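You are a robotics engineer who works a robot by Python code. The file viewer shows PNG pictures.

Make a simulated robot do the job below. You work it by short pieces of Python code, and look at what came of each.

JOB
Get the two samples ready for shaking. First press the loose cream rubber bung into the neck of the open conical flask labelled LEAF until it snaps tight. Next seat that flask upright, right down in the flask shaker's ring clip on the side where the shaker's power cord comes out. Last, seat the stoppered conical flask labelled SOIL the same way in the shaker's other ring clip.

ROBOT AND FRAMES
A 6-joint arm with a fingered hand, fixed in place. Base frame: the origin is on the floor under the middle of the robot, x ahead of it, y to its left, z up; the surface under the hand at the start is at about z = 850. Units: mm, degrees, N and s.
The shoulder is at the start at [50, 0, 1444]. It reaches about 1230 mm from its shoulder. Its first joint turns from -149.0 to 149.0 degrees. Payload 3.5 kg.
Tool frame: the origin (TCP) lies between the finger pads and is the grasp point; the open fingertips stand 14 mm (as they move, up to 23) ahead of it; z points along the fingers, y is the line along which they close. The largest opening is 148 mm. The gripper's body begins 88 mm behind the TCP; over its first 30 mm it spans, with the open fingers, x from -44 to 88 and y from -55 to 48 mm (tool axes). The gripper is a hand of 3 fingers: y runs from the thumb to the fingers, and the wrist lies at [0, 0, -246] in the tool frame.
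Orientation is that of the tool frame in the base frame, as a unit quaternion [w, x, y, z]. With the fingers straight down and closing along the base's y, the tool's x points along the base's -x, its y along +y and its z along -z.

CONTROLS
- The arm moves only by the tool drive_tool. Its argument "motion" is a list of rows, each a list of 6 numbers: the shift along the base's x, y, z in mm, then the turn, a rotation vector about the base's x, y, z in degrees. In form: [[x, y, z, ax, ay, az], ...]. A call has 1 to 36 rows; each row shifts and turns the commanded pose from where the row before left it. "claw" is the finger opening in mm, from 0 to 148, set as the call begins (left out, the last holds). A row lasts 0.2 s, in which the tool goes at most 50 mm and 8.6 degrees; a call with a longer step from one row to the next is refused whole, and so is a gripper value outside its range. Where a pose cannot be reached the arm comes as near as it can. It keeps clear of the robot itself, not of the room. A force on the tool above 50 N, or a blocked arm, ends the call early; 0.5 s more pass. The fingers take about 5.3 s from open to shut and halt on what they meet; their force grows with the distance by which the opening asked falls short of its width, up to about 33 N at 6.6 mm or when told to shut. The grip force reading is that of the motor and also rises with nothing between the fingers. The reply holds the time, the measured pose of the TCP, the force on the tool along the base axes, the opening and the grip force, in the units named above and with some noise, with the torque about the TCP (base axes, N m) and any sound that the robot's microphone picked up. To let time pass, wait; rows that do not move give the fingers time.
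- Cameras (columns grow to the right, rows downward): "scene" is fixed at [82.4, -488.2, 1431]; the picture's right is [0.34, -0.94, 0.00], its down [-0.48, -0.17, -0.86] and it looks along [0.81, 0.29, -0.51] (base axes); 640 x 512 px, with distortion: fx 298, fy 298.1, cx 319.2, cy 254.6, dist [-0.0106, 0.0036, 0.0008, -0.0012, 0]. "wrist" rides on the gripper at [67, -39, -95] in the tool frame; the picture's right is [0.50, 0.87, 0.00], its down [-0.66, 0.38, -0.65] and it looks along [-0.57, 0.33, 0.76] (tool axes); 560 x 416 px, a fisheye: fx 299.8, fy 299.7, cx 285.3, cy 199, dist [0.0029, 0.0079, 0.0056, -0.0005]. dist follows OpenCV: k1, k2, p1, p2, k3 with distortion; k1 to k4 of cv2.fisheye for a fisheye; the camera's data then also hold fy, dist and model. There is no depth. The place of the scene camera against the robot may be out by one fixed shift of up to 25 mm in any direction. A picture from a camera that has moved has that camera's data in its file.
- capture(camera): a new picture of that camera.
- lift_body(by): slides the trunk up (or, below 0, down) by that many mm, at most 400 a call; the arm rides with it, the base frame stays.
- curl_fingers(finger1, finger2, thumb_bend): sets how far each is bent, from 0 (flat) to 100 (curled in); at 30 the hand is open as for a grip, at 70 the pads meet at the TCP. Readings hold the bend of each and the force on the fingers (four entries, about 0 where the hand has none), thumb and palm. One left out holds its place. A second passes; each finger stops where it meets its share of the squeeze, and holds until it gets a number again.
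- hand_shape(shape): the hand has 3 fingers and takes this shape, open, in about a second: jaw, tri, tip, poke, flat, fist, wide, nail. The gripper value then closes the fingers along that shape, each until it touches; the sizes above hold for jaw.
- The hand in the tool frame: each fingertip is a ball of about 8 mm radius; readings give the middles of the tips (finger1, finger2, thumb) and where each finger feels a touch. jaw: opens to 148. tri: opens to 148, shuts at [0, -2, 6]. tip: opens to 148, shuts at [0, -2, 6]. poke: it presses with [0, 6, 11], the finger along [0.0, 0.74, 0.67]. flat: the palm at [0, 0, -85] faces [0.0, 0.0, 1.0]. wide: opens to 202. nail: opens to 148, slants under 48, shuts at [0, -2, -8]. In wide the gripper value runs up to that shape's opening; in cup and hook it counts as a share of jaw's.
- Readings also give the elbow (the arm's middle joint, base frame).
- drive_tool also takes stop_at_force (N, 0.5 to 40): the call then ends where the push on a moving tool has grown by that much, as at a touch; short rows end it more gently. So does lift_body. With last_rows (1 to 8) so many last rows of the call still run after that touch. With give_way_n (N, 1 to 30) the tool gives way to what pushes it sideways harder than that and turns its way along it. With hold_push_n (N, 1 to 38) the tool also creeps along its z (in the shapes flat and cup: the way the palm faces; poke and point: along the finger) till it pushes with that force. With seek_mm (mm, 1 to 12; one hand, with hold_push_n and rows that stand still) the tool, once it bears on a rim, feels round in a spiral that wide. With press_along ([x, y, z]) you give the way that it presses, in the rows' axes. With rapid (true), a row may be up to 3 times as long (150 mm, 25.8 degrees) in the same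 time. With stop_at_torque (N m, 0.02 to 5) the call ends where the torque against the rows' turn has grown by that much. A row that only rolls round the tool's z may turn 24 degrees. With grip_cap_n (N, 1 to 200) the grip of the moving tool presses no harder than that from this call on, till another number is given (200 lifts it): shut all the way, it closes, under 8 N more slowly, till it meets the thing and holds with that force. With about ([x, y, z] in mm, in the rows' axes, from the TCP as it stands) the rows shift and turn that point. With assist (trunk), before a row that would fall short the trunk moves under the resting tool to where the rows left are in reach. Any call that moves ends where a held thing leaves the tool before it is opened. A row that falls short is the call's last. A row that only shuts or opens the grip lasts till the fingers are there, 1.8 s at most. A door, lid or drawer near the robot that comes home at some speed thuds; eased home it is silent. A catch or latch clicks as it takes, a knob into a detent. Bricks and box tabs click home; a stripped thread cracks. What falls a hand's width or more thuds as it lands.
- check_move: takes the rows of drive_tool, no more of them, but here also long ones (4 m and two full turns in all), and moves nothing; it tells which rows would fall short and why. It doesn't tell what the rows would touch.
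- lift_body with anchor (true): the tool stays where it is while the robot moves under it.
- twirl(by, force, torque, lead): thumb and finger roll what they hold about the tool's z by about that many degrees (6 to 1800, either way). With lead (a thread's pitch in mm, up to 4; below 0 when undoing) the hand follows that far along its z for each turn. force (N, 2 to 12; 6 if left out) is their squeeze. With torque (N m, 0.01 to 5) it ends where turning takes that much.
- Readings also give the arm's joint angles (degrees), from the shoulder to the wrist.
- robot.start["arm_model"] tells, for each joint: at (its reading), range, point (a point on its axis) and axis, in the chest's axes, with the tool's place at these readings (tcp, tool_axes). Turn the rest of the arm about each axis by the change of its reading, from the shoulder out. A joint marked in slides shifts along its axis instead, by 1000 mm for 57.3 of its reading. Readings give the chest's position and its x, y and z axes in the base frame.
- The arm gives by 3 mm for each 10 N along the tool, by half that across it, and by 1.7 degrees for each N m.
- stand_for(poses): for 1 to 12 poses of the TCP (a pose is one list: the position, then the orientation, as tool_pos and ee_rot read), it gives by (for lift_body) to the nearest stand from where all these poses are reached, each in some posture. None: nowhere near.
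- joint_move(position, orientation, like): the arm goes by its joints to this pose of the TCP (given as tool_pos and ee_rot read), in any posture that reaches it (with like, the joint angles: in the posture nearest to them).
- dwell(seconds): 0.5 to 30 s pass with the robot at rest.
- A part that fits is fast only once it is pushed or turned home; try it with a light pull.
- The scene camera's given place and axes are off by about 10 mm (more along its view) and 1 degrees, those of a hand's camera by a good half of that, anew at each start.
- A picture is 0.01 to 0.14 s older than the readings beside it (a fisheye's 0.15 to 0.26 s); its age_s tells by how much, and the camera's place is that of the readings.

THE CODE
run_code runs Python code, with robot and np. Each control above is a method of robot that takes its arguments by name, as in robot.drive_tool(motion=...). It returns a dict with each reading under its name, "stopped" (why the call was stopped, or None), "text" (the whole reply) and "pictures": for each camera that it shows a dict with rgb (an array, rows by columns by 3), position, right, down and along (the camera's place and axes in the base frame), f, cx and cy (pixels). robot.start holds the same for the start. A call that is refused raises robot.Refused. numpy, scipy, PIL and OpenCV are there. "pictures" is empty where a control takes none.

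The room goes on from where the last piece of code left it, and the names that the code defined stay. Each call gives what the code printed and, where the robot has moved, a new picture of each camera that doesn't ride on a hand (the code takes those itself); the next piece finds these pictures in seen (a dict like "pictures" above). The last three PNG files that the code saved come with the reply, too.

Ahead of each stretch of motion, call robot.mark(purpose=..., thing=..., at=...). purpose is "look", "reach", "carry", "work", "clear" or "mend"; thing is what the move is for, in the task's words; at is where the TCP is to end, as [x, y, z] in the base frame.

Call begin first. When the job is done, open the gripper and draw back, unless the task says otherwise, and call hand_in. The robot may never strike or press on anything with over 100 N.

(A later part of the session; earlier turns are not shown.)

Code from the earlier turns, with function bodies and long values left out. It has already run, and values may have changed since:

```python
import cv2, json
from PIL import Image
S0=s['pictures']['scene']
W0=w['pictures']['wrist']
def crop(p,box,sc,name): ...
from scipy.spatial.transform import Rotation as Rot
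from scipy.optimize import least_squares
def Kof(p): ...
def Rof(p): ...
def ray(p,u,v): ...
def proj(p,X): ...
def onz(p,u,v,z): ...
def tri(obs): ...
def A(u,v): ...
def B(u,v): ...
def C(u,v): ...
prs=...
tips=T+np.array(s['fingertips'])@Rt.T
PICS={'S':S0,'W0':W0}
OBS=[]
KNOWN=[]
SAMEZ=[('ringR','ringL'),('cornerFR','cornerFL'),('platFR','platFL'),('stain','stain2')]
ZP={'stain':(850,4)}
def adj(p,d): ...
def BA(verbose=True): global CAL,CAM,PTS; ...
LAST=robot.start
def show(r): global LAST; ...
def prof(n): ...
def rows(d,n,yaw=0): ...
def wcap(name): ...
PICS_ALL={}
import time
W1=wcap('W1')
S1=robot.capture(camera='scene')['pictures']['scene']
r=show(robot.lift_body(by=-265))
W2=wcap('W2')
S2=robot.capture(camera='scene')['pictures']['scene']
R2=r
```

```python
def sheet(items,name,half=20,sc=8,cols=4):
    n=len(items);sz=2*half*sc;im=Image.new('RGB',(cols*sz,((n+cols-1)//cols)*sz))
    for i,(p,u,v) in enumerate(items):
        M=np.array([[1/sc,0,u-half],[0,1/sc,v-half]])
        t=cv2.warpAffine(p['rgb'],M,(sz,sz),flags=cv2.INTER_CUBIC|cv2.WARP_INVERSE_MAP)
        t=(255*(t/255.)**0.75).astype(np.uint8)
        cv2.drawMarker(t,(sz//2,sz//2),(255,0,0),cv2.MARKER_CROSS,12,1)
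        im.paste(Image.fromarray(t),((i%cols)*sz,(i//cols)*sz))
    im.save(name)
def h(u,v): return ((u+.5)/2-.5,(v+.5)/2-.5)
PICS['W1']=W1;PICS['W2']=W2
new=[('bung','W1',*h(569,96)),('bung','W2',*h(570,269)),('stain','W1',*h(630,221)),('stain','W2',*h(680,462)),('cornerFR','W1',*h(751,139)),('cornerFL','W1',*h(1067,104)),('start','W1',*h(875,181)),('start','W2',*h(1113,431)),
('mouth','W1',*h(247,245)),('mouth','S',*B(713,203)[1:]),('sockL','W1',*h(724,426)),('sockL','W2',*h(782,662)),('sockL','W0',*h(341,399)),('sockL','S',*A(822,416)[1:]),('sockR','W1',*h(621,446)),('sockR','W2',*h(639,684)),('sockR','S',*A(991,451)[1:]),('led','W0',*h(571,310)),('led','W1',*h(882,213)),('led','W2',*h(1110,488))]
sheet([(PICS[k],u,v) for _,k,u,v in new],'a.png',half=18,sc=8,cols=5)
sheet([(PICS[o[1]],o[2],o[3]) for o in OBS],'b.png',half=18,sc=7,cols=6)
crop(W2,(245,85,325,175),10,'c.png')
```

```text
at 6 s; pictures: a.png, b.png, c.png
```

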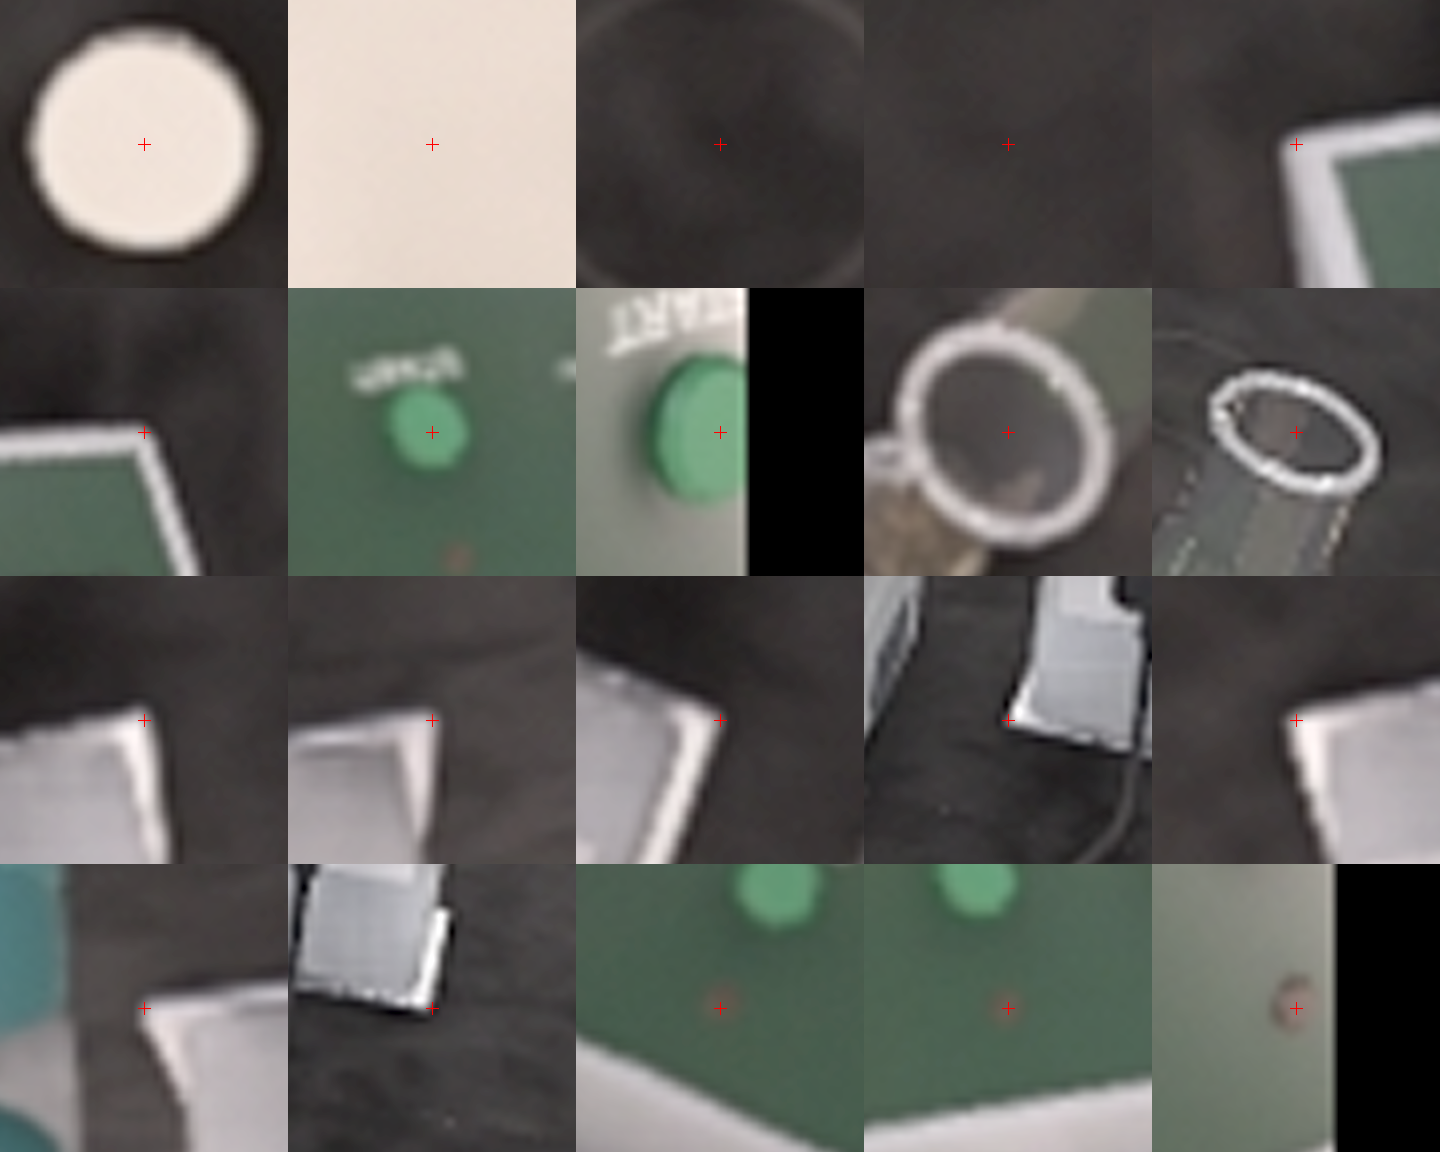

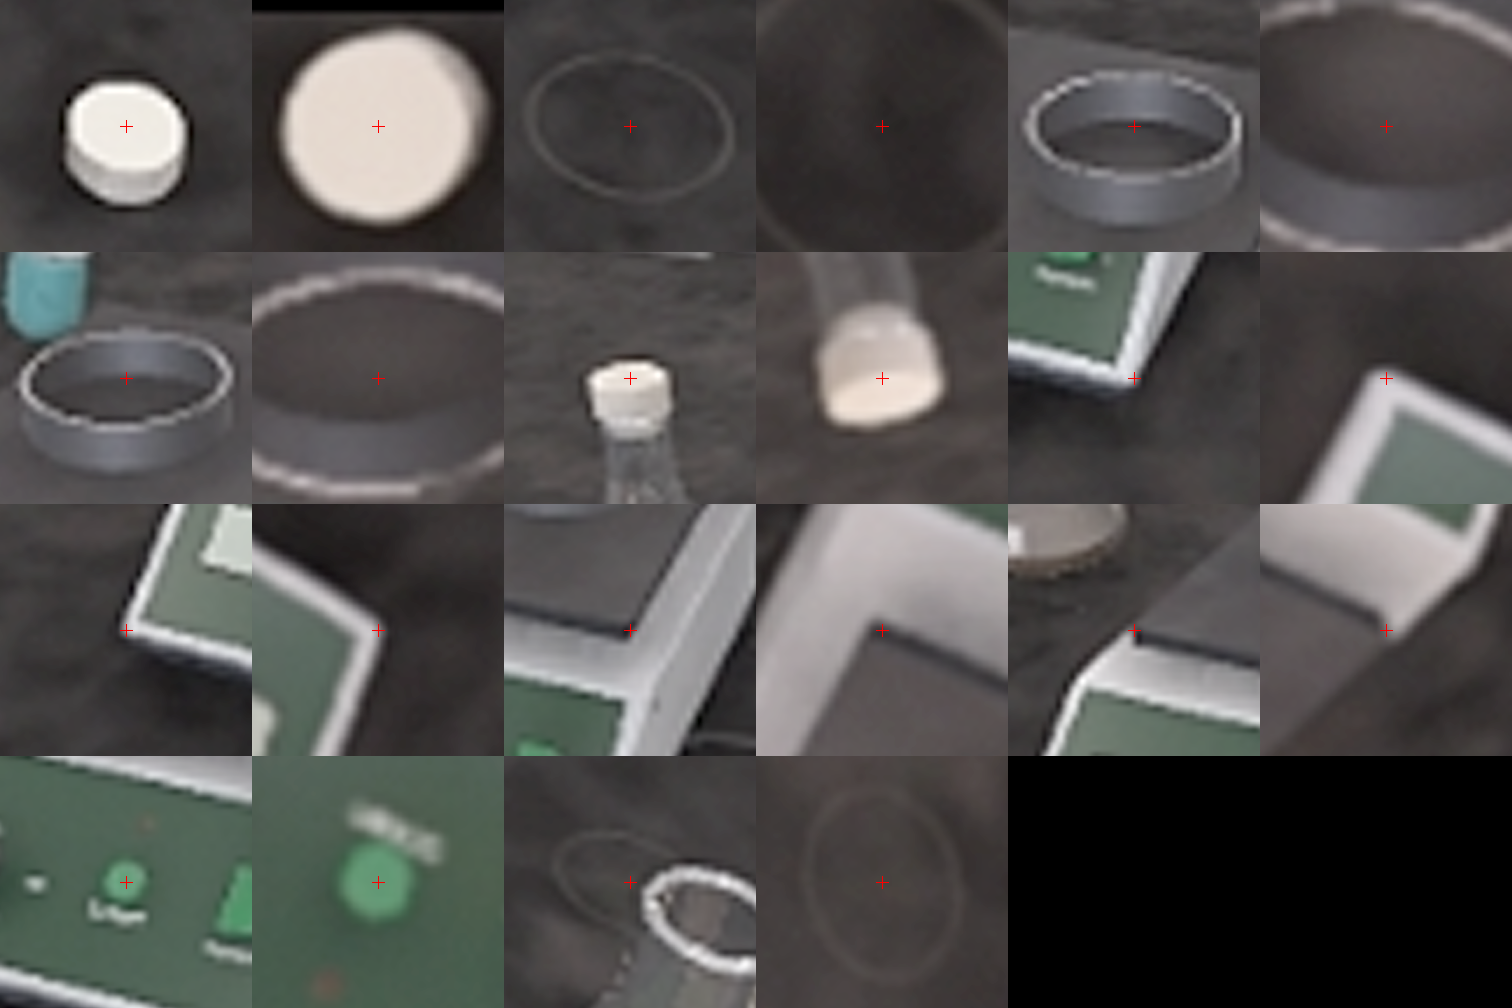

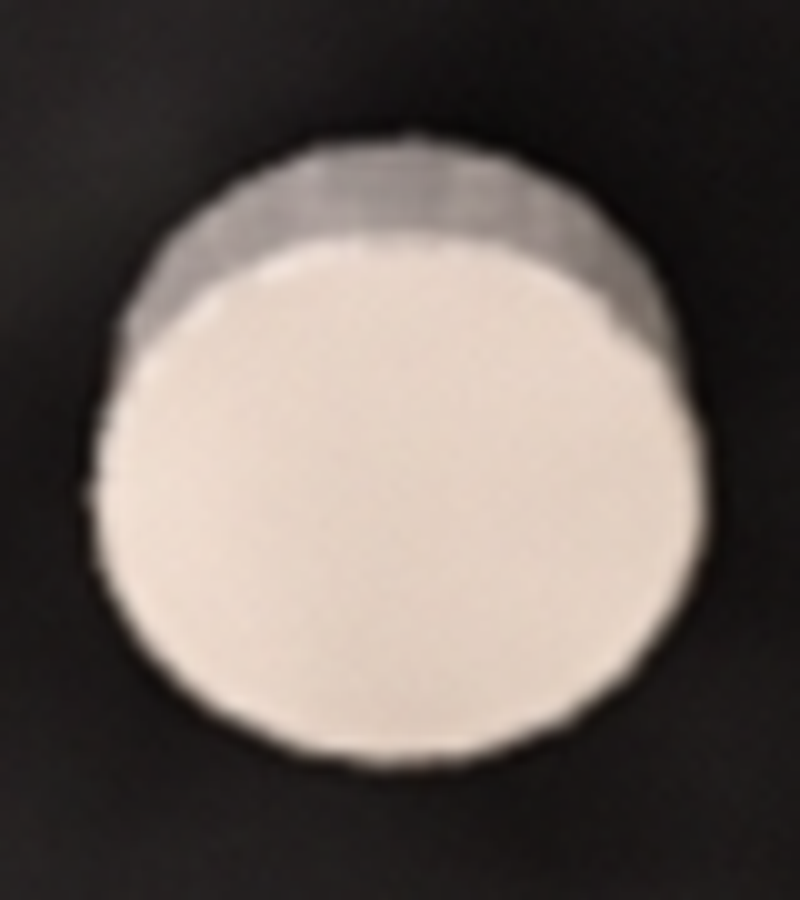

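```python
for n,k,u,v in new: OBS.append((n,k,u,v,2.0 if (n,k) in (('stain','W2'),('bung','W2')) else 0.7))
def tipsof(r):
    T=np.array(r['tool_pos']);Rt=Rot.from_quat(np.roll(r['ee_rot'],-1)).as_matrix();return T+np.array(r['fingertips'])@Rt.T
for X,(u,v) in zip(tipsof(R2),[(236,489),(518,387),(546,645)]): KNOWN.append((X,'S',315+u/9-.5,280+v/9-.5,0.6))
BA()
from scipy.ndimage import map_coordinates, gaussian_filter
def circ(c,r,n=48):
    a=np.linspace(0,2*np.pi,n,endpoint=False);return np.array(c)+r*np.stack([np.cos(a),np.sin(a),0*a],1)
def trace(cam,rgb,c,r,kind,span=3,n=40,sig=0.7):
    g=gaussian_filter(rgb.astype(float).mean(2),sig)
    P=proj(cam,circ(c,r,n));C0=proj(cam,c)[0];out=[]
    for i in range(n):
        t=P[(i+1)%n]-P[i-1];nn=np.array([t[1],-t[0]]);nn/=np.linalg.norm(nn)
        if nn@(P[i]-C0)<0: nn=-nn
        s=np.arange(-span,span+.01,.1);Q=P[i]+s[:,None]*nn
        if Q.min()<1 or Q[:,0].max()>rgb.shape[1]-2 or Q[:,1].max()>rgb.shape[0]-2: continue
        v=map_coordinates(g,[Q[:,1],Q[:,0]],order=3)
        sc=v if kind=='ridge' else -np.gradient(v)
        j=sc.argmax()
        if 1<j<len(s)-2: out.append(Q[j])
    return np.array(out)
def cres(cam,c,r,uv):
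    P=proj(cam,circ(c,r,120));d=np.linalg.norm(uv[:,None]-P[None],axis=2);j=d.argmin(1)
    t=P[(j+1)%120]-P[j-1];t/=np.linalg.norm(t,axis=1)[:,None];e=uv-P[j];return e[:,0]*t[:,1]-e[:,1]*t[:,0]
def rad(k,n,u,v): return np.linalg.norm(onz(CAM[k],u,v,PTS[n][2])-PTS[n])
RAD={'bung':rad('W2','bung',315.2,134),'stain':rad('W1','stain',*h(679,221)),'mouth':rad('W1','mouth',*h(269,250)),'ringR':rad('S','ringR',*A(670,302)[1:]),'ringL':rad('S','ringL',*A(474,262)[1:])}
print(RAD)
```

```text
cal [-0.56  6.42 15.36  0.16  1.07 -0.76 -0.85 -1.99 -6.4   0.18 -0.22 -0.14] 
sd [3.25 2.84 2.23 0.26 0.31 0.18 1.15 0.98 1.34 0.2  0.26 0.23] rms 0.4153555107252964 max 1.341866139840823
bung [ 582.75 -430.66  864.98] [1.91 1.03 3.15]
cornerFL [640.92 -12.29 869.99] [2.99 3.31 3.42]
cornerFR [ 642.03 -308.63  870.11] [2.29 1.35 3.39]
led [ 698.05 -225.33  916.7 ] [2.14 1.6  2.1 ]
mouth [ 580.5  -635.82  988.64] [2.34 1.82 2.72]
platFL [737.3  -25.96 940.4 ] [4.19 4.09 3.94]
platFR [ 736.75 -292.59  940.37] [3.65 1.69 3.92]
ringL [841.11 -96.28 967.39] [7.3  4.85 5.76]
ringR [ 841.61 -226.95  967.4 ] [7.11 2.93 5.75]
sockL [ 942.88 -360.03  850.98] [4.31 2.24 3.37]
sockR [ 944.39 -472.11  849.55] [4.94 2.33 3.57]
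soilbung [ 918.13  145.29 1004.74] [11.93 11.74  7.26]
stain [ 698.41 -411.01  848.67] [2.31 1.3  2.51]
stain2 [ 749.55 -656.09  848.74] [3.12 2.21 2.61]
start [ 676.21 -225.04  903.95] [2.08 1.54 2.11]
{'bung': np.float64(19.431180801525773), 'stain': np.float64(39.72489036223441), 'mouth': np.float64(15.658846873101725), 'ringR': np.float64(46.69329173130377), 'ringL': np.float64(47.040243757460615)}
at 6 s; pictures: none, as the robot has not moved
```

```python
CIRC=[]
RGB={'S':S1['rgb'],'W0':W0['rgb'],'W1':W1['rgb'],'W2':W2['rgb']}
def addc(n,k,kind,span=3,sg=0.8,rgb=None,c=None):
    uv=trace(CAM[k],RGB[k] if rgb is None else rgb,PTS[n] if c is None else c,RAD[n],kind,span);CIRC.append((n,k,uv,sg));return uv
for k in RGB: addc('stain',k,'ridge')
for k in ('W0','W1','W2'): addc('bung',k,'edge',1.2 if k!='W2' else 2.5)
for k in ('S','W1'): addc('mouth',k,'ridge',2)
for n in ('ringR','ringL'):
    for k in ('S','W0'): addc(n,k,'ridge',2)
for o in [o for o in OBS if o[0]=='soilbung' and o[1]=='W0']:
    OBS.remove(o);OBS.append(('soilbung','W0',o[2]+.3,o[3]+2.6,.7))
def BA2(verbose=True):
    global CAL,PTS,CAM,RAD
    names=sorted({o[0] for o in OBS}|{o[0] for o in CIRC}); wn=[k for k in PICS if k!='S']; rn=sorted({o[0] for o in CIRC})
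    P0=[PTS[n] if n in PTS else tri([(PICS[o[1]],o[2],o[3]) for o in OBS if o[0]==n])[0] for n in names]
    n0=12+6*len(wn);n1=n0+3*len(names)
    cs={(c[0],c[1]) for c in CIRC}
    def cams(x):
        c={'S':adj(S0,x[:6])}
        for i,k in enumerate(wn): c[k]=adj(PICS[k],x[6:12]+x[12+6*i:18+6*i])
        return c
    def f(x):
        c=cams(x);P=dict(zip(names,x[n0:n1].reshape(-1,3)));RR=dict(zip(rn,x[n1:]));r=[]
        for k in c:
            o=[a for a in OBS if a[1]==k and (a[0],k) not in cs]
            if o: r+=list(((proj(c[k],[P[a[0]] for a in o])-[a[2:4] for a in o])/np.array([[a[4]] for a in o])).ravel())
        for n,k,uv,sg in CIRC: r+=list(cres(c[k],P[n],RR[n],uv)/sg)
        for X,k,u,v,sg in KNOWN: r+=list((proj(c[k],X)[0]-[u,v])/sg)
        for a,b in SAMEZ: r.append((P[a][2]-P[b][2])/.5)
        for a,(z,sg) in ZP.items(): r.append((P[a][2]-z)/sg)
        r+=list(x[:12]/[14,14,16,.8,.8,.8,4,4,6,.5,.5,.5])
        r+=list(x[12:n0]/np.tile([.6,.6,.6,.12,.12,.12],len(wn)))
        return np.array(r)
    x0=np.r_[CAL,np.zeros(n0-12),np.ravel(P0),[RAD[n] for n in rn]]
    R=least_squares(f,x0,loss='soft_l1',f_scale=1,x_scale='jac',max_nfev=30)
    CAL=R.x[:12];PTS=dict(zip(names,R.x[n0:n1].reshape(-1,3)));CAM=cams(R.x);RAD.update(zip(rn,R.x[n1:]))
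    sd=np.sqrt(np.diag(np.linalg.inv(R.jac.T@R.jac)))
    print('cal',CAL,'\nsd',sd[:12],'rms',np.sqrt(np.mean(R.fun**2)),'max',abs(R.fun).max())
    for n,s_ in zip(names,sd[n0:n1].reshape(-1,3)):
        if not n.startswith('_'): print(n,PTS[n],s_,round(RAD.get(n,0),1))
BA2()
def overlay(cam,rgb,curves,box,sc,name=None):
    im=np.array(Image.fromarray(rgb).crop(box).resize(((box[2]-box[0])*sc,(box[3]-box[1])*sc),Image.BICUBIC))
    cols=[(255,0,0),(0,255,0),(0,160,255),(255,255,0),(255,0,255),(0,255,255)]
    for i,X in enumerate(curves):
        for p in (proj(cam,X)-box[:2]+.5)*sc: cv2.circle(im,(int(p[0]),int(p[1])),1,cols[i%6],-1)
    if name: Image.fromarray(im).save(name)
    return im
b=PTS['bung']
cv=[circ(b-[0,0,d],RAD['bung'],90) for d in (0,12,16,20)]
overlay(CAM['W2'],W2['rgb'],cv,(245,85,325,175),10,'a.png')
overlay(CAM['S'],S1['rgb'],cv,(345,340,380,375),22,'b.png');
```

```text
cal [ 0.67  8.52 13.41  0.37  0.97 -0.76 -0.75 -2.37 -6.23  0.16 -0.12 -0.16] 
sd [3.24 2.41 1.91 0.21 0.3  0.18 1.04 1.06 1.32 0.19 0.25 0.24] rms 0.3397381653282786 max 3.70195702806609
bung [ 583.14 -430.37  864.76] [1.5  0.85 2.17] 19.3
cornerFL [640.34 -12.09 870.87] [2.91 2.94 3.16] 0
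cornerFR [ 641.84 -308.07  870.89] [2.11 1.32 3.15] 0
led [ 698.05 -224.24  916.24] [2.08 1.55 1.95] 0
mouth [ 581.32 -636.32  988.03] [1.96 1.24 1.7 ] 16.9
platFL [735.59 -26.65 942.33] [3.99 3.75 3.71] 0
platFR [ 735.2  -292.22  942.32] [3.46 1.74 3.7 ] 0
ringL [846.58 -92.04 965.61] [4.05 2.74 2.82] 45.9
ringR [ 847.59 -224.67  965.64] [3.81 1.95 2.81] 46.1
sockL [ 944.21 -358.83  850.04] [4.29 2.28 3.25] 0
sockR [ 946.91 -471.38  847.94] [5.03 2.41 3.53] 0
soilbung [ 921.35  149.76 1007.66] [10.62 10.29  6.31] 0
stain [ 700.02 -410.42  849.1 ] [1.75 1.1  1.82] 38.3
stain2 [ 749.78 -655.51  849.09] [2.71 2.08 1.88] 0
start [ 676.01 -224.13  903.66] [2.09 1.52 2.02] 0
at 6 s; pictures: a.png, b.png
```

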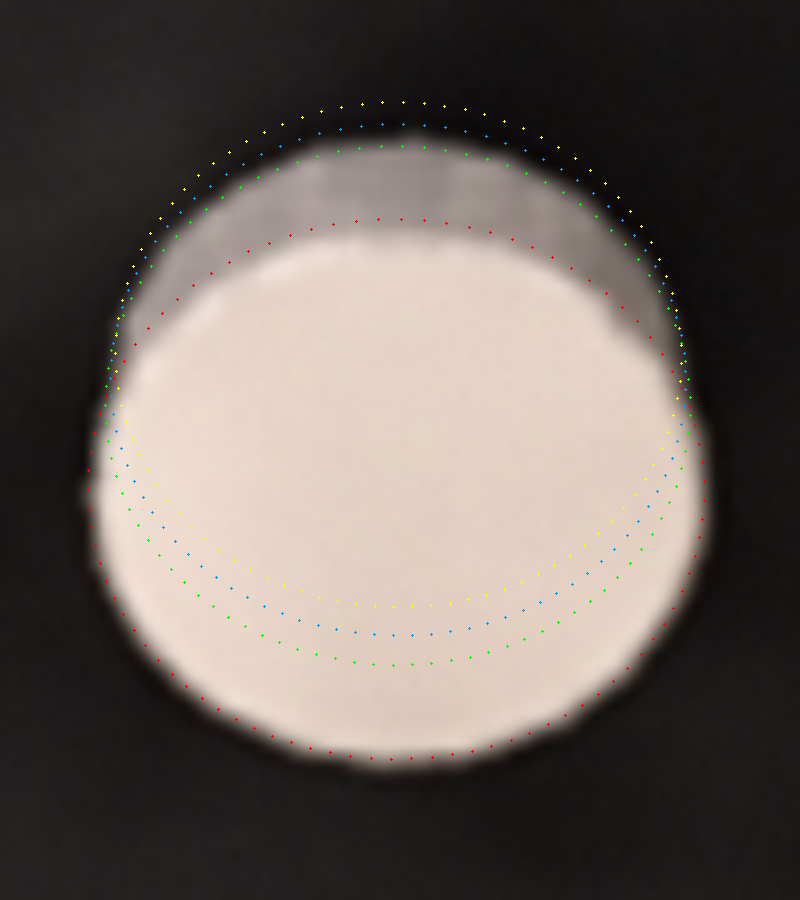

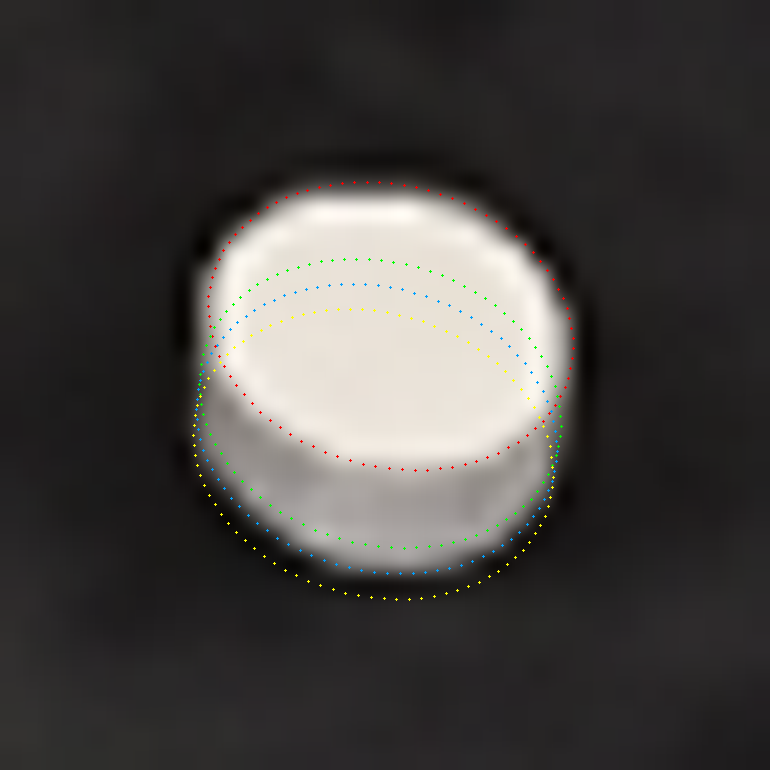

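```python
def avg(cam,n=6): return np.mean([robot.capture(camera=cam)['pictures'][cam]['rgb'].astype(float) for _ in range(n)],0).round().astype(np.uint8)
S2a=avg('scene');W2a=avg('wrist')
def trace_top(cam,rgb,c,r,n=48):
    g=rgb.astype(float).mean(2)
    P=proj(cam,circ(c,r,n));C0=proj(cam,c)[0];out=[];top=map_coordinates(g,[[C0[1]],[C0[0]]])[0]
    for p in P:
        L=np.linalg.norm(p-C0);d=(p-C0)/L;s=np.arange(L-4,L+4,.05);Q=C0+s[:,None]*d
        v=map_coordinates(g,[Q[:,1],Q[:,0]],order=3);gr=-np.gradient(v)
        j=np.argmax(v<top-22);w=slice(max(j-14,0),j+24);jj=w.start+gr[w].argmax();out.append(Q[jj])
    return np.array(out)
CIRC=[c for c in CIRC if c[0]!='bung']
RGB['W2']=W2a
for k,rgb in (('S',S2a),('W0',W0['rgb']),('W1',W1['rgb']),('W2',W2a)):
    uv=trace_top(CAM[k],rgb,PTS['bung'],19)
    for z in (865,875):
        P=np.array([onz(CAM[k],u,v,z) for u,v in uv])
        f=least_squares(lambda x:np.hypot(P[:,0]-x[0],P[:,1]-x[1])-x[2],[583,-430,19],loss='soft_l1',f_scale=.3)
        print(k,z,f.x,f.fun.std())
g=(255*(S2a/255.)**0.6).astype(np.uint8)
Image.fromarray(g[340:378,343:381]).resize((912,912),Image.NEAREST).save('a.png')
g=(255*(W2a/255.)**0.5).astype(np.uint8)
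crop(g,(225,65,345,185),7,'b.png')
crop(S2a,(212,200,244,232),26,'c.png')
```

```text
S 865 [ 582.2  -430.09   19.15] 0.5222775578316022
S 875 [ 573.27 -431.11   18.81] 0.5127298429188131
W0 865 [ 583.28 -430.42   19.25] 0.5471566889842657
W0 875 [ 581.11 -428.39   18.8 ] 0.5344026840069591
W1 865 [ 583.39 -430.61   19.33] 0.4103678950084693
W1 875 [ 581.4  -430.02   18.88] 0.40081250492208836
W2 865 [ 583.48 -430.4    18.99] 0.15104561682415596
W2 875 [ 578.28 -428.92   17.85] 0.1419282489310352
at 6 s; pictures: a.png, b.png, c.png
```

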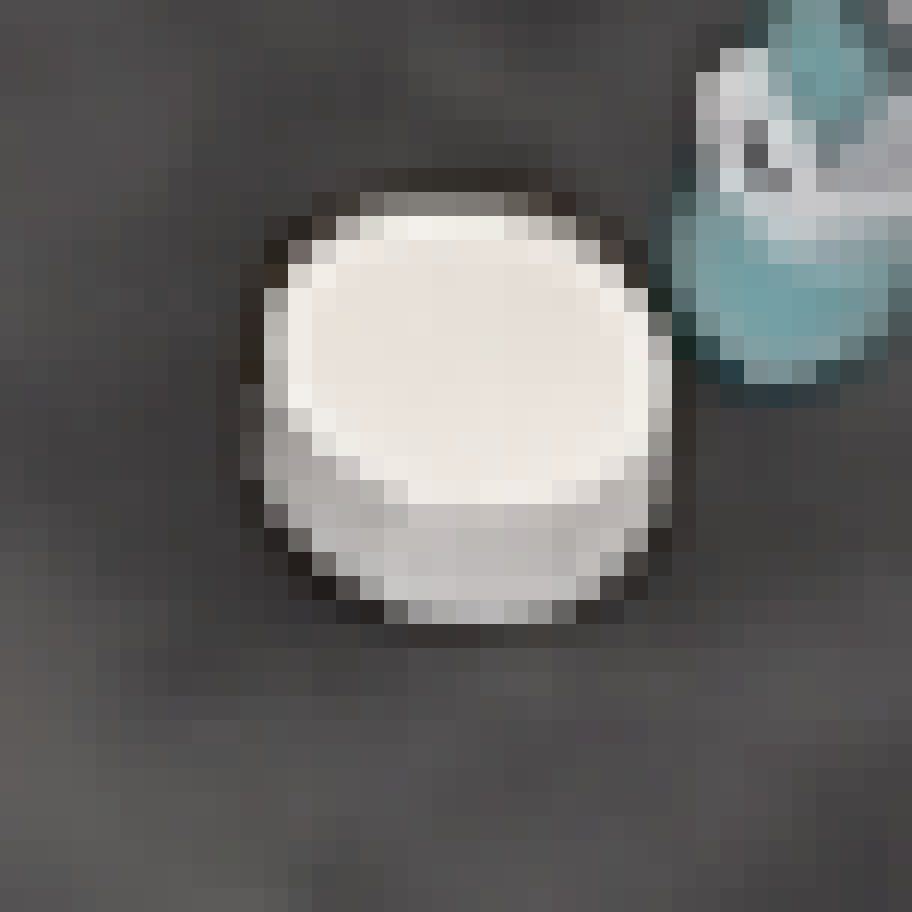

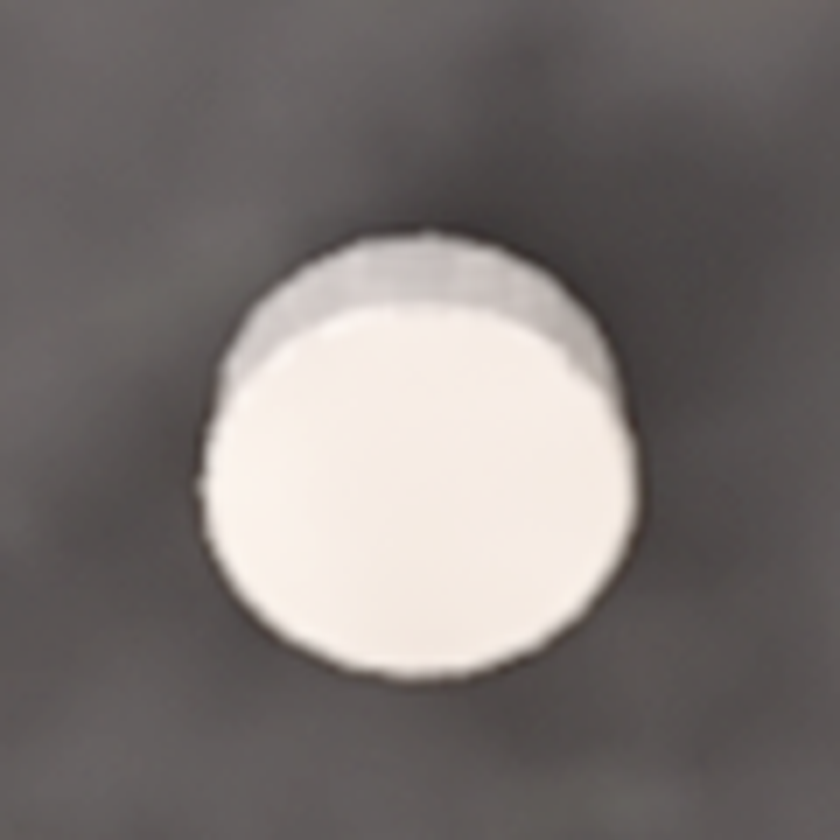

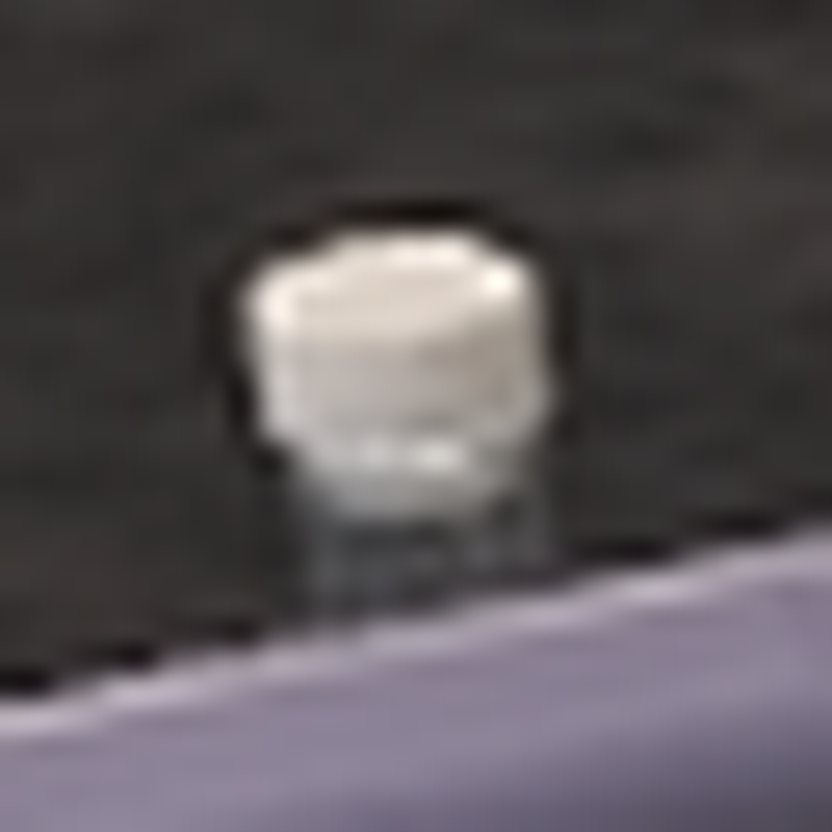

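```python
robot.mark(purpose='reach',thing='cream rubber bung',at=[583.4,-430.4,865])
r=show(robot.drive_tool(motion=rows([5.2,-4.3],3),claw=60))
r=show(robot.lift_body(by=865-r['tool_pos'][2],stop_at_force=4))
time.sleep(0.3)
W3=wcap('W3');R3=r
crop(W3,(0,0,560,416),2,'a.png')
c=adj(W3,CAL[6:12]);print(proj(c,PTS['bung'])*2)
uv=trace_top(c,W3['rgb'],PTS['bung'],19)
for z in (862,865,868):
    P=np.array([onz(c,u,v,z) for u,v in uv])
    f=least_squares(lambda x:np.hypot(P[:,0]-x[0],P[:,1]-x[1])-x[2],[583,-430,19],loss='soft_l1',f_scale=.3);print(z,f.x,f.fun.std())
```

```text
{'stopped': None, 'clock': 6.8, 'tool_pos': [583.2, -428.5, 932.7], 'ee_rot': [0.0, 0.381, 0.924, 0.001], 'ft_force': [0.1, 0.1, 0.4], 'moment': [0.04, 0.02, 0.01], 'width': 51.7, 'gripper_force': 0.0, 'finger forces': [0.0, 0.0, 0.0, 0.0, 0.0, 0.0], 'fingertips': [[25.0, 14.1, 4.0], [-24.6, 14.8, 4.3], [-0.6, -30.1, 4.1]]}
['bend: [59.0, 59.0, 56.0]', 'joint angles: [38.9, 0.0, 7.5, 6.5, 0.0, -90.0, -84.0]', "joints allow a turn about the tool's z of: [250.0, -80.0]", 'chest position: [0.9, 0.2, 1179.7]']
{'stopped': None, 'clock': 11.7, 'tool_pos': [582.5, -429.9, 865.3], 'ee_rot': [0.0, 0.381, 0.924, 0.001], 'ft_force': [-0.4, 0.9, -0.1], 'moment': [-0.01, -0.01, 0.01], 'width': 59.4, 'gripper_force': 0.0, 'finger forces': [0.0, 0.0, 0.0, 0.0, 0.0, 0.0], 'fingertips': [[33.3, 18.1, 5.9], [-33.0, 18.0, 5.9], [-0.2, -38.3, 5.6]]}
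['bend: [54.0, 54.0, 54.0]', 'joint angles: [38.9, 0.0, 7.5, 6.6, 0.0, -90.0, -84.0]', 'chest position: [1.1, -0.4, 1110.4]']
[[575.36 389.99]]
862 [ 586.89 -430.09   19.39] 0.23868612818268198
865 [ 584.42 -429.49   18.82] 0.23156191209986357
868 [ 581.95 -428.89   18.24] 0.22444076035356725
at 12 s; pictures: scene, a.png
```

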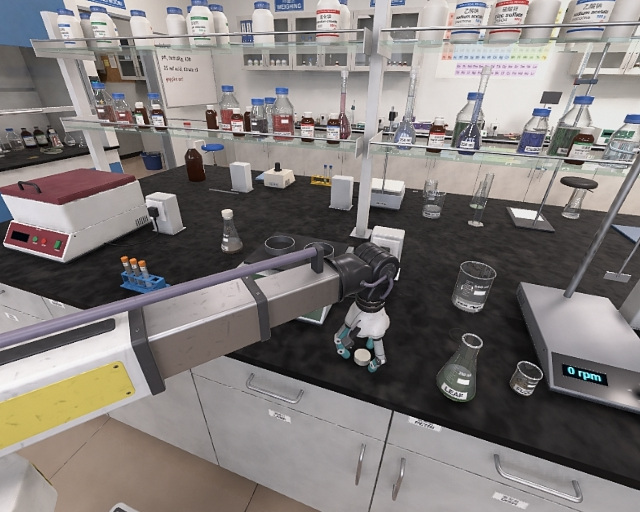

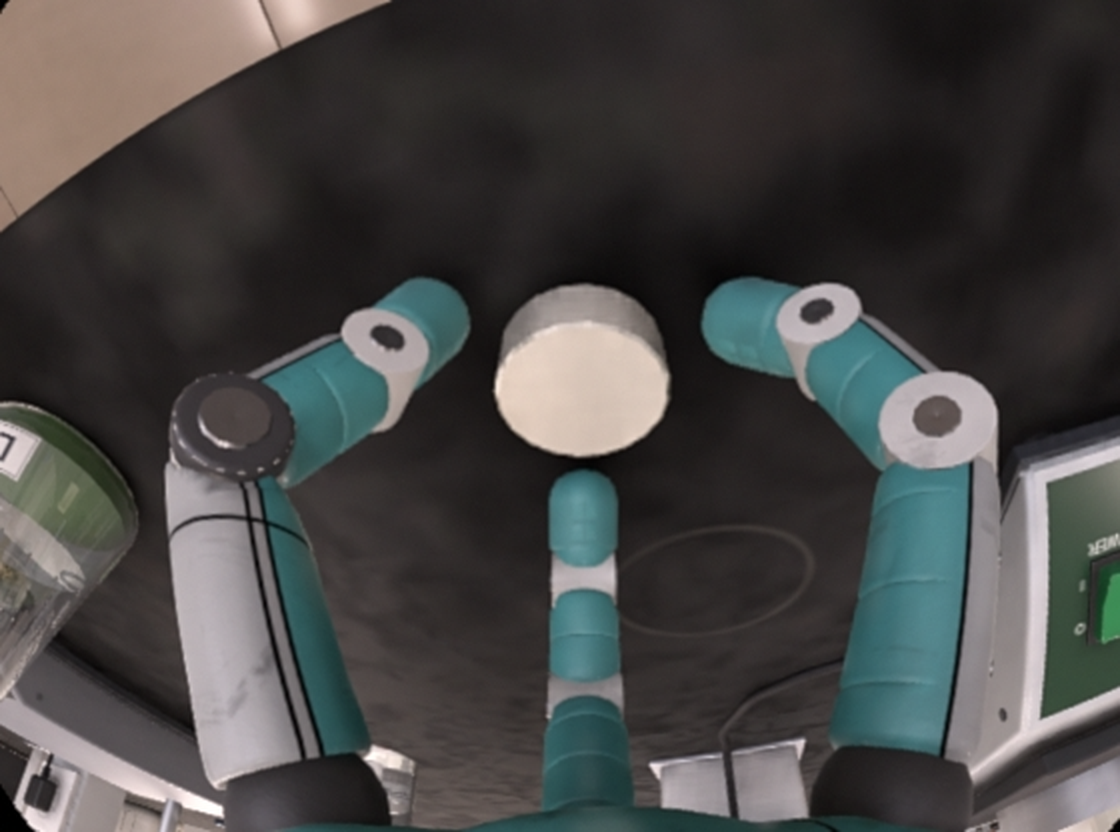

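```python
Z=[0,0,0,0,0,0]
r=show(robot.drive_tool(motion=[Z],claw=0,grip_cap_n=25))
time.sleep(0.3)
W4=wcap('W4');R4=r
crop(W4,(140,100,440,320),4,'a.png')
```

```text
{'stopped': None, 'clock': 13.5, 'tool_pos': [582.5, -429.9, 865.5], 'ee_rot': [0.0, 0.381, 0.924, 0.001], 'ft_force': [0.4, -0.6, 0.1], 'moment': [0.0, 0.01, -0.01], 'width': 32.8, 'gripper_force': 17.1, 'finger forces': [15.9, 14.5, 0.0, 0.1, 16.4, 0.1], 'fingertips': [[21.7, 15.4, 5.0], [-18.7, 11.5, 4.5], [0.9, -22.0, 6.5]]}
['mean force: [-0.05, -0.38, 0.18]', 'bend: [60.0, 63.0, 62.0]', 'touch: [[18.0, 12.4, 5.0], [-13.9, 8.5, 5.3], [1.3, -17.2, 5.3]]', 'joint angles: [38.9, 0.0, 7.5, 6.6, 0.0, -90.0, -84.0]', "joints allow a turn about the tool's z of: [250.0, -80.0]", 'chest position: [1.0, -0.3, 1110.5]']
at 14 s; pictures: scene, a.png
```

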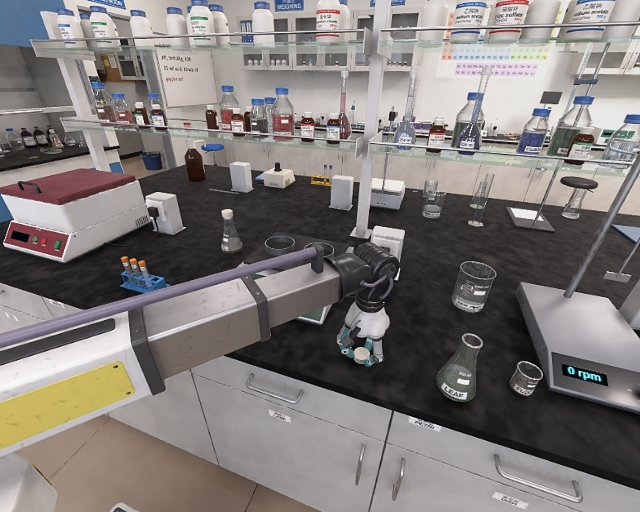

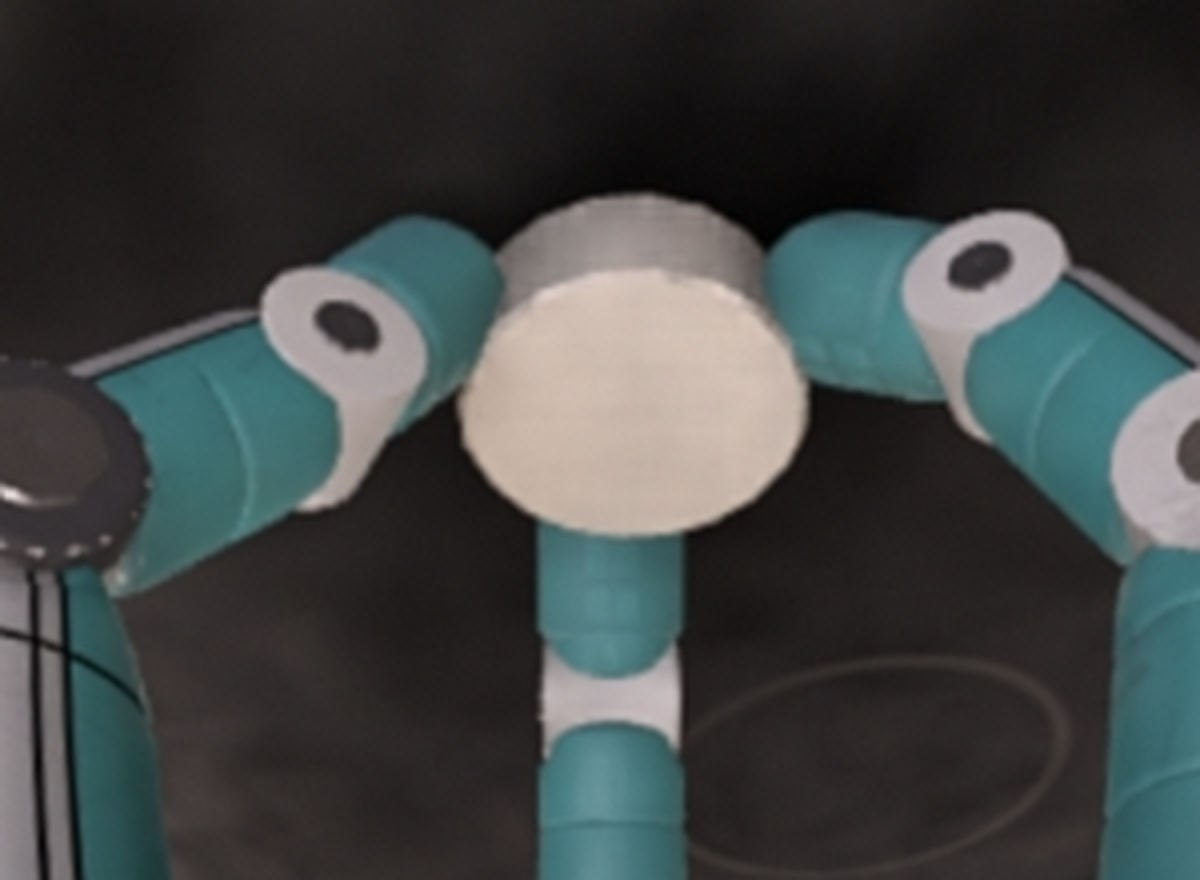

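```python
def cc(P):
    P=np.array(P)[:,:2];A_=2*(P[1:]-P[0]);b_=(P[1:]**2).sum(1)-(P[0]**2).sum();c=np.linalg.lstsq(A_,b_,rcond=None)[0];return c,np.linalg.norm(P[0]-c)
print(cc(R4['touch']))
robot.mark(purpose='carry',thing='cream rubber bung',at=[582,-639,1005])
r=show(robot.lift_body(by=170))
time.sleep(0.3)
W5=wcap('W5');R5=r;S5=robot.capture(camera='scene')['pictures']['scene']
print(cc(r['touch']))
crop(W5,(0,0,560,416),2,'a.png')
crop(S5,(330,250,420,330),10,'b.png')
```

```text
(array([3.17, 1.25]), np.float64(18.54844372747787))
{'stopped': 'the held thing left the tool; the commanded pose is now the measured one', 'clock': 15.8, 'tool_pos': [583.7, -430.4, 999.1], 'ee_rot': [0.0, 0.381, 0.924, 0.001], 'ft_force': [0.3, 0.0, -0.4], 'moment': [0.0, 0.0, 0.03], 'width': 11.6, 'gripper_force': 0.0, 'finger forces': [0.1, 0.0, 0.0, 0.0, 0.0, 0.1], 'fingertips': [[13.9, 7.3, 6.1], [-11.8, 7.0, 4.2], [-0.2, -12.1, 5.6]]}
['bend: [66.0, 67.0, 68.0]', 'joint angles: [38.9, 0.0, 7.5, 6.6, 0.0, -90.0, -84.0]', 'chest position: [0.6, 0.6, 1244.6]', 'heard: thud', 'stopped: the held thing left the tool; the commanded pose is now the measured one']
Traceback (most recent call last):
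  File "code14", line 9, in <module>
    print(cc(r['touch']))
             ~^^^^^^^^^
KeyError: 'touch'
at 16 s; pictures: scene
```

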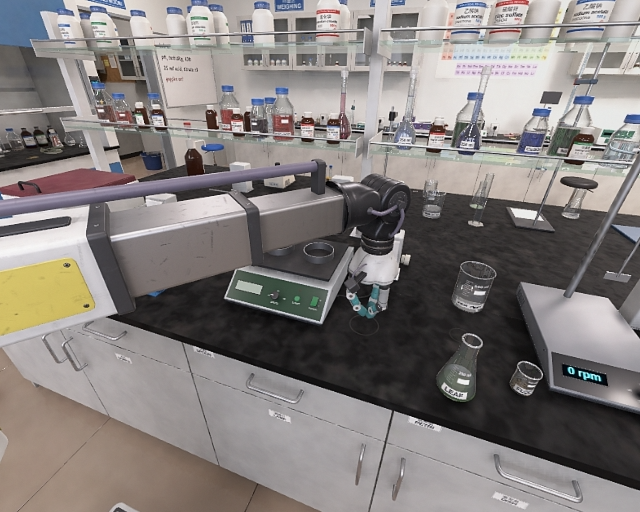

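```python
S6=robot.capture(camera='scene')['pictures']['scene'];W6=wcap('W6')
crop(W6,(0,0,560,416),2,'a.png')
crop(S6,(350,220,450,310),10,'b.png')
crop(W5,(0,0,560,416),2,'c.png')
```

```text
at 17 s; pictures: a.png, b.png, c.png
```

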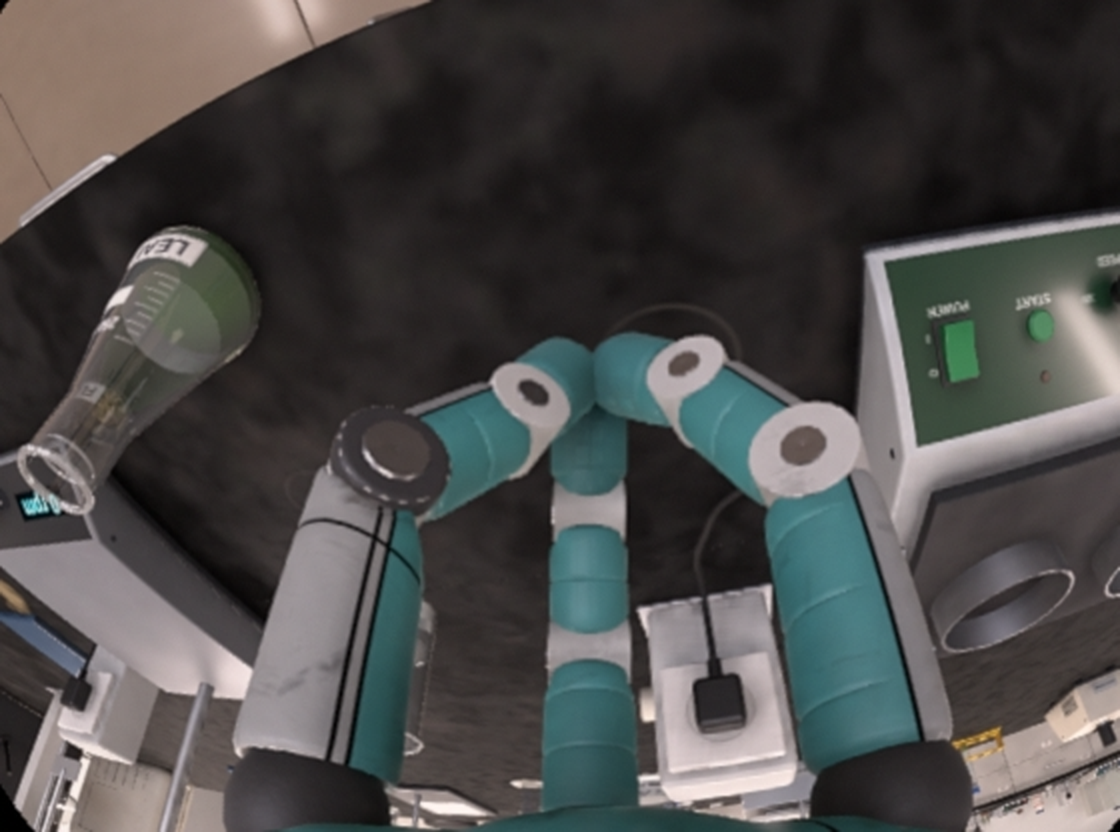

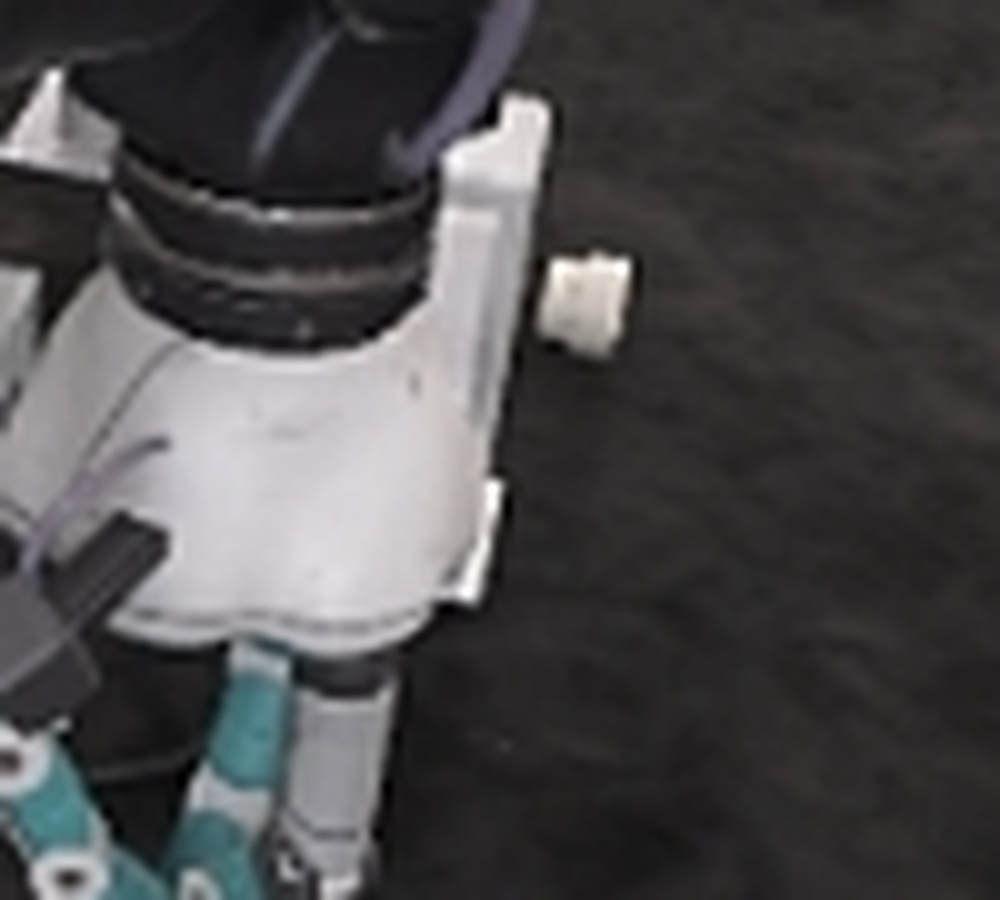

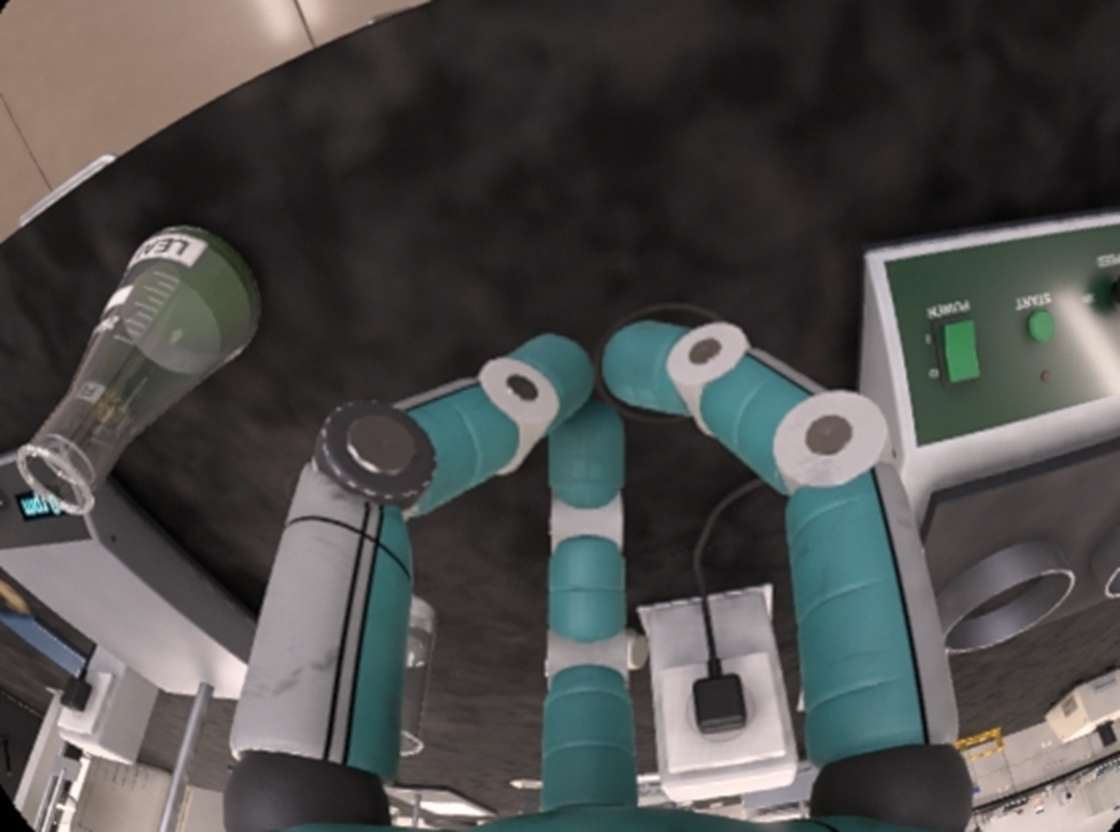

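```python
print(onz(CAM['S'],405,260,868),onz(CAM['S'],408.5,250,868))
fr=[]
for i in range(6):
    fr.append(robot.capture(camera='scene')['pictures']['scene']['rgb']);time.sleep(0.25)
im=Image.new('RGB',(1440,800))
for i,f_ in enumerate(fr): im.paste(Image.fromarray(f_).crop((340,180,460,280)).resize((480,400),Image.LANCZOS),(480*(i%3),400*(i//3)))
im.save('a.png');crop(fr[-1],(0,0,640,512),2,'b.png');crop(S5,(340,220,460,320),6,'c.png')
```

```text
[1052.24 -482.75  868.  ] [1132.42 -488.07  868.  ]
at 17 s; pictures: a.png, b.png, c.png
```

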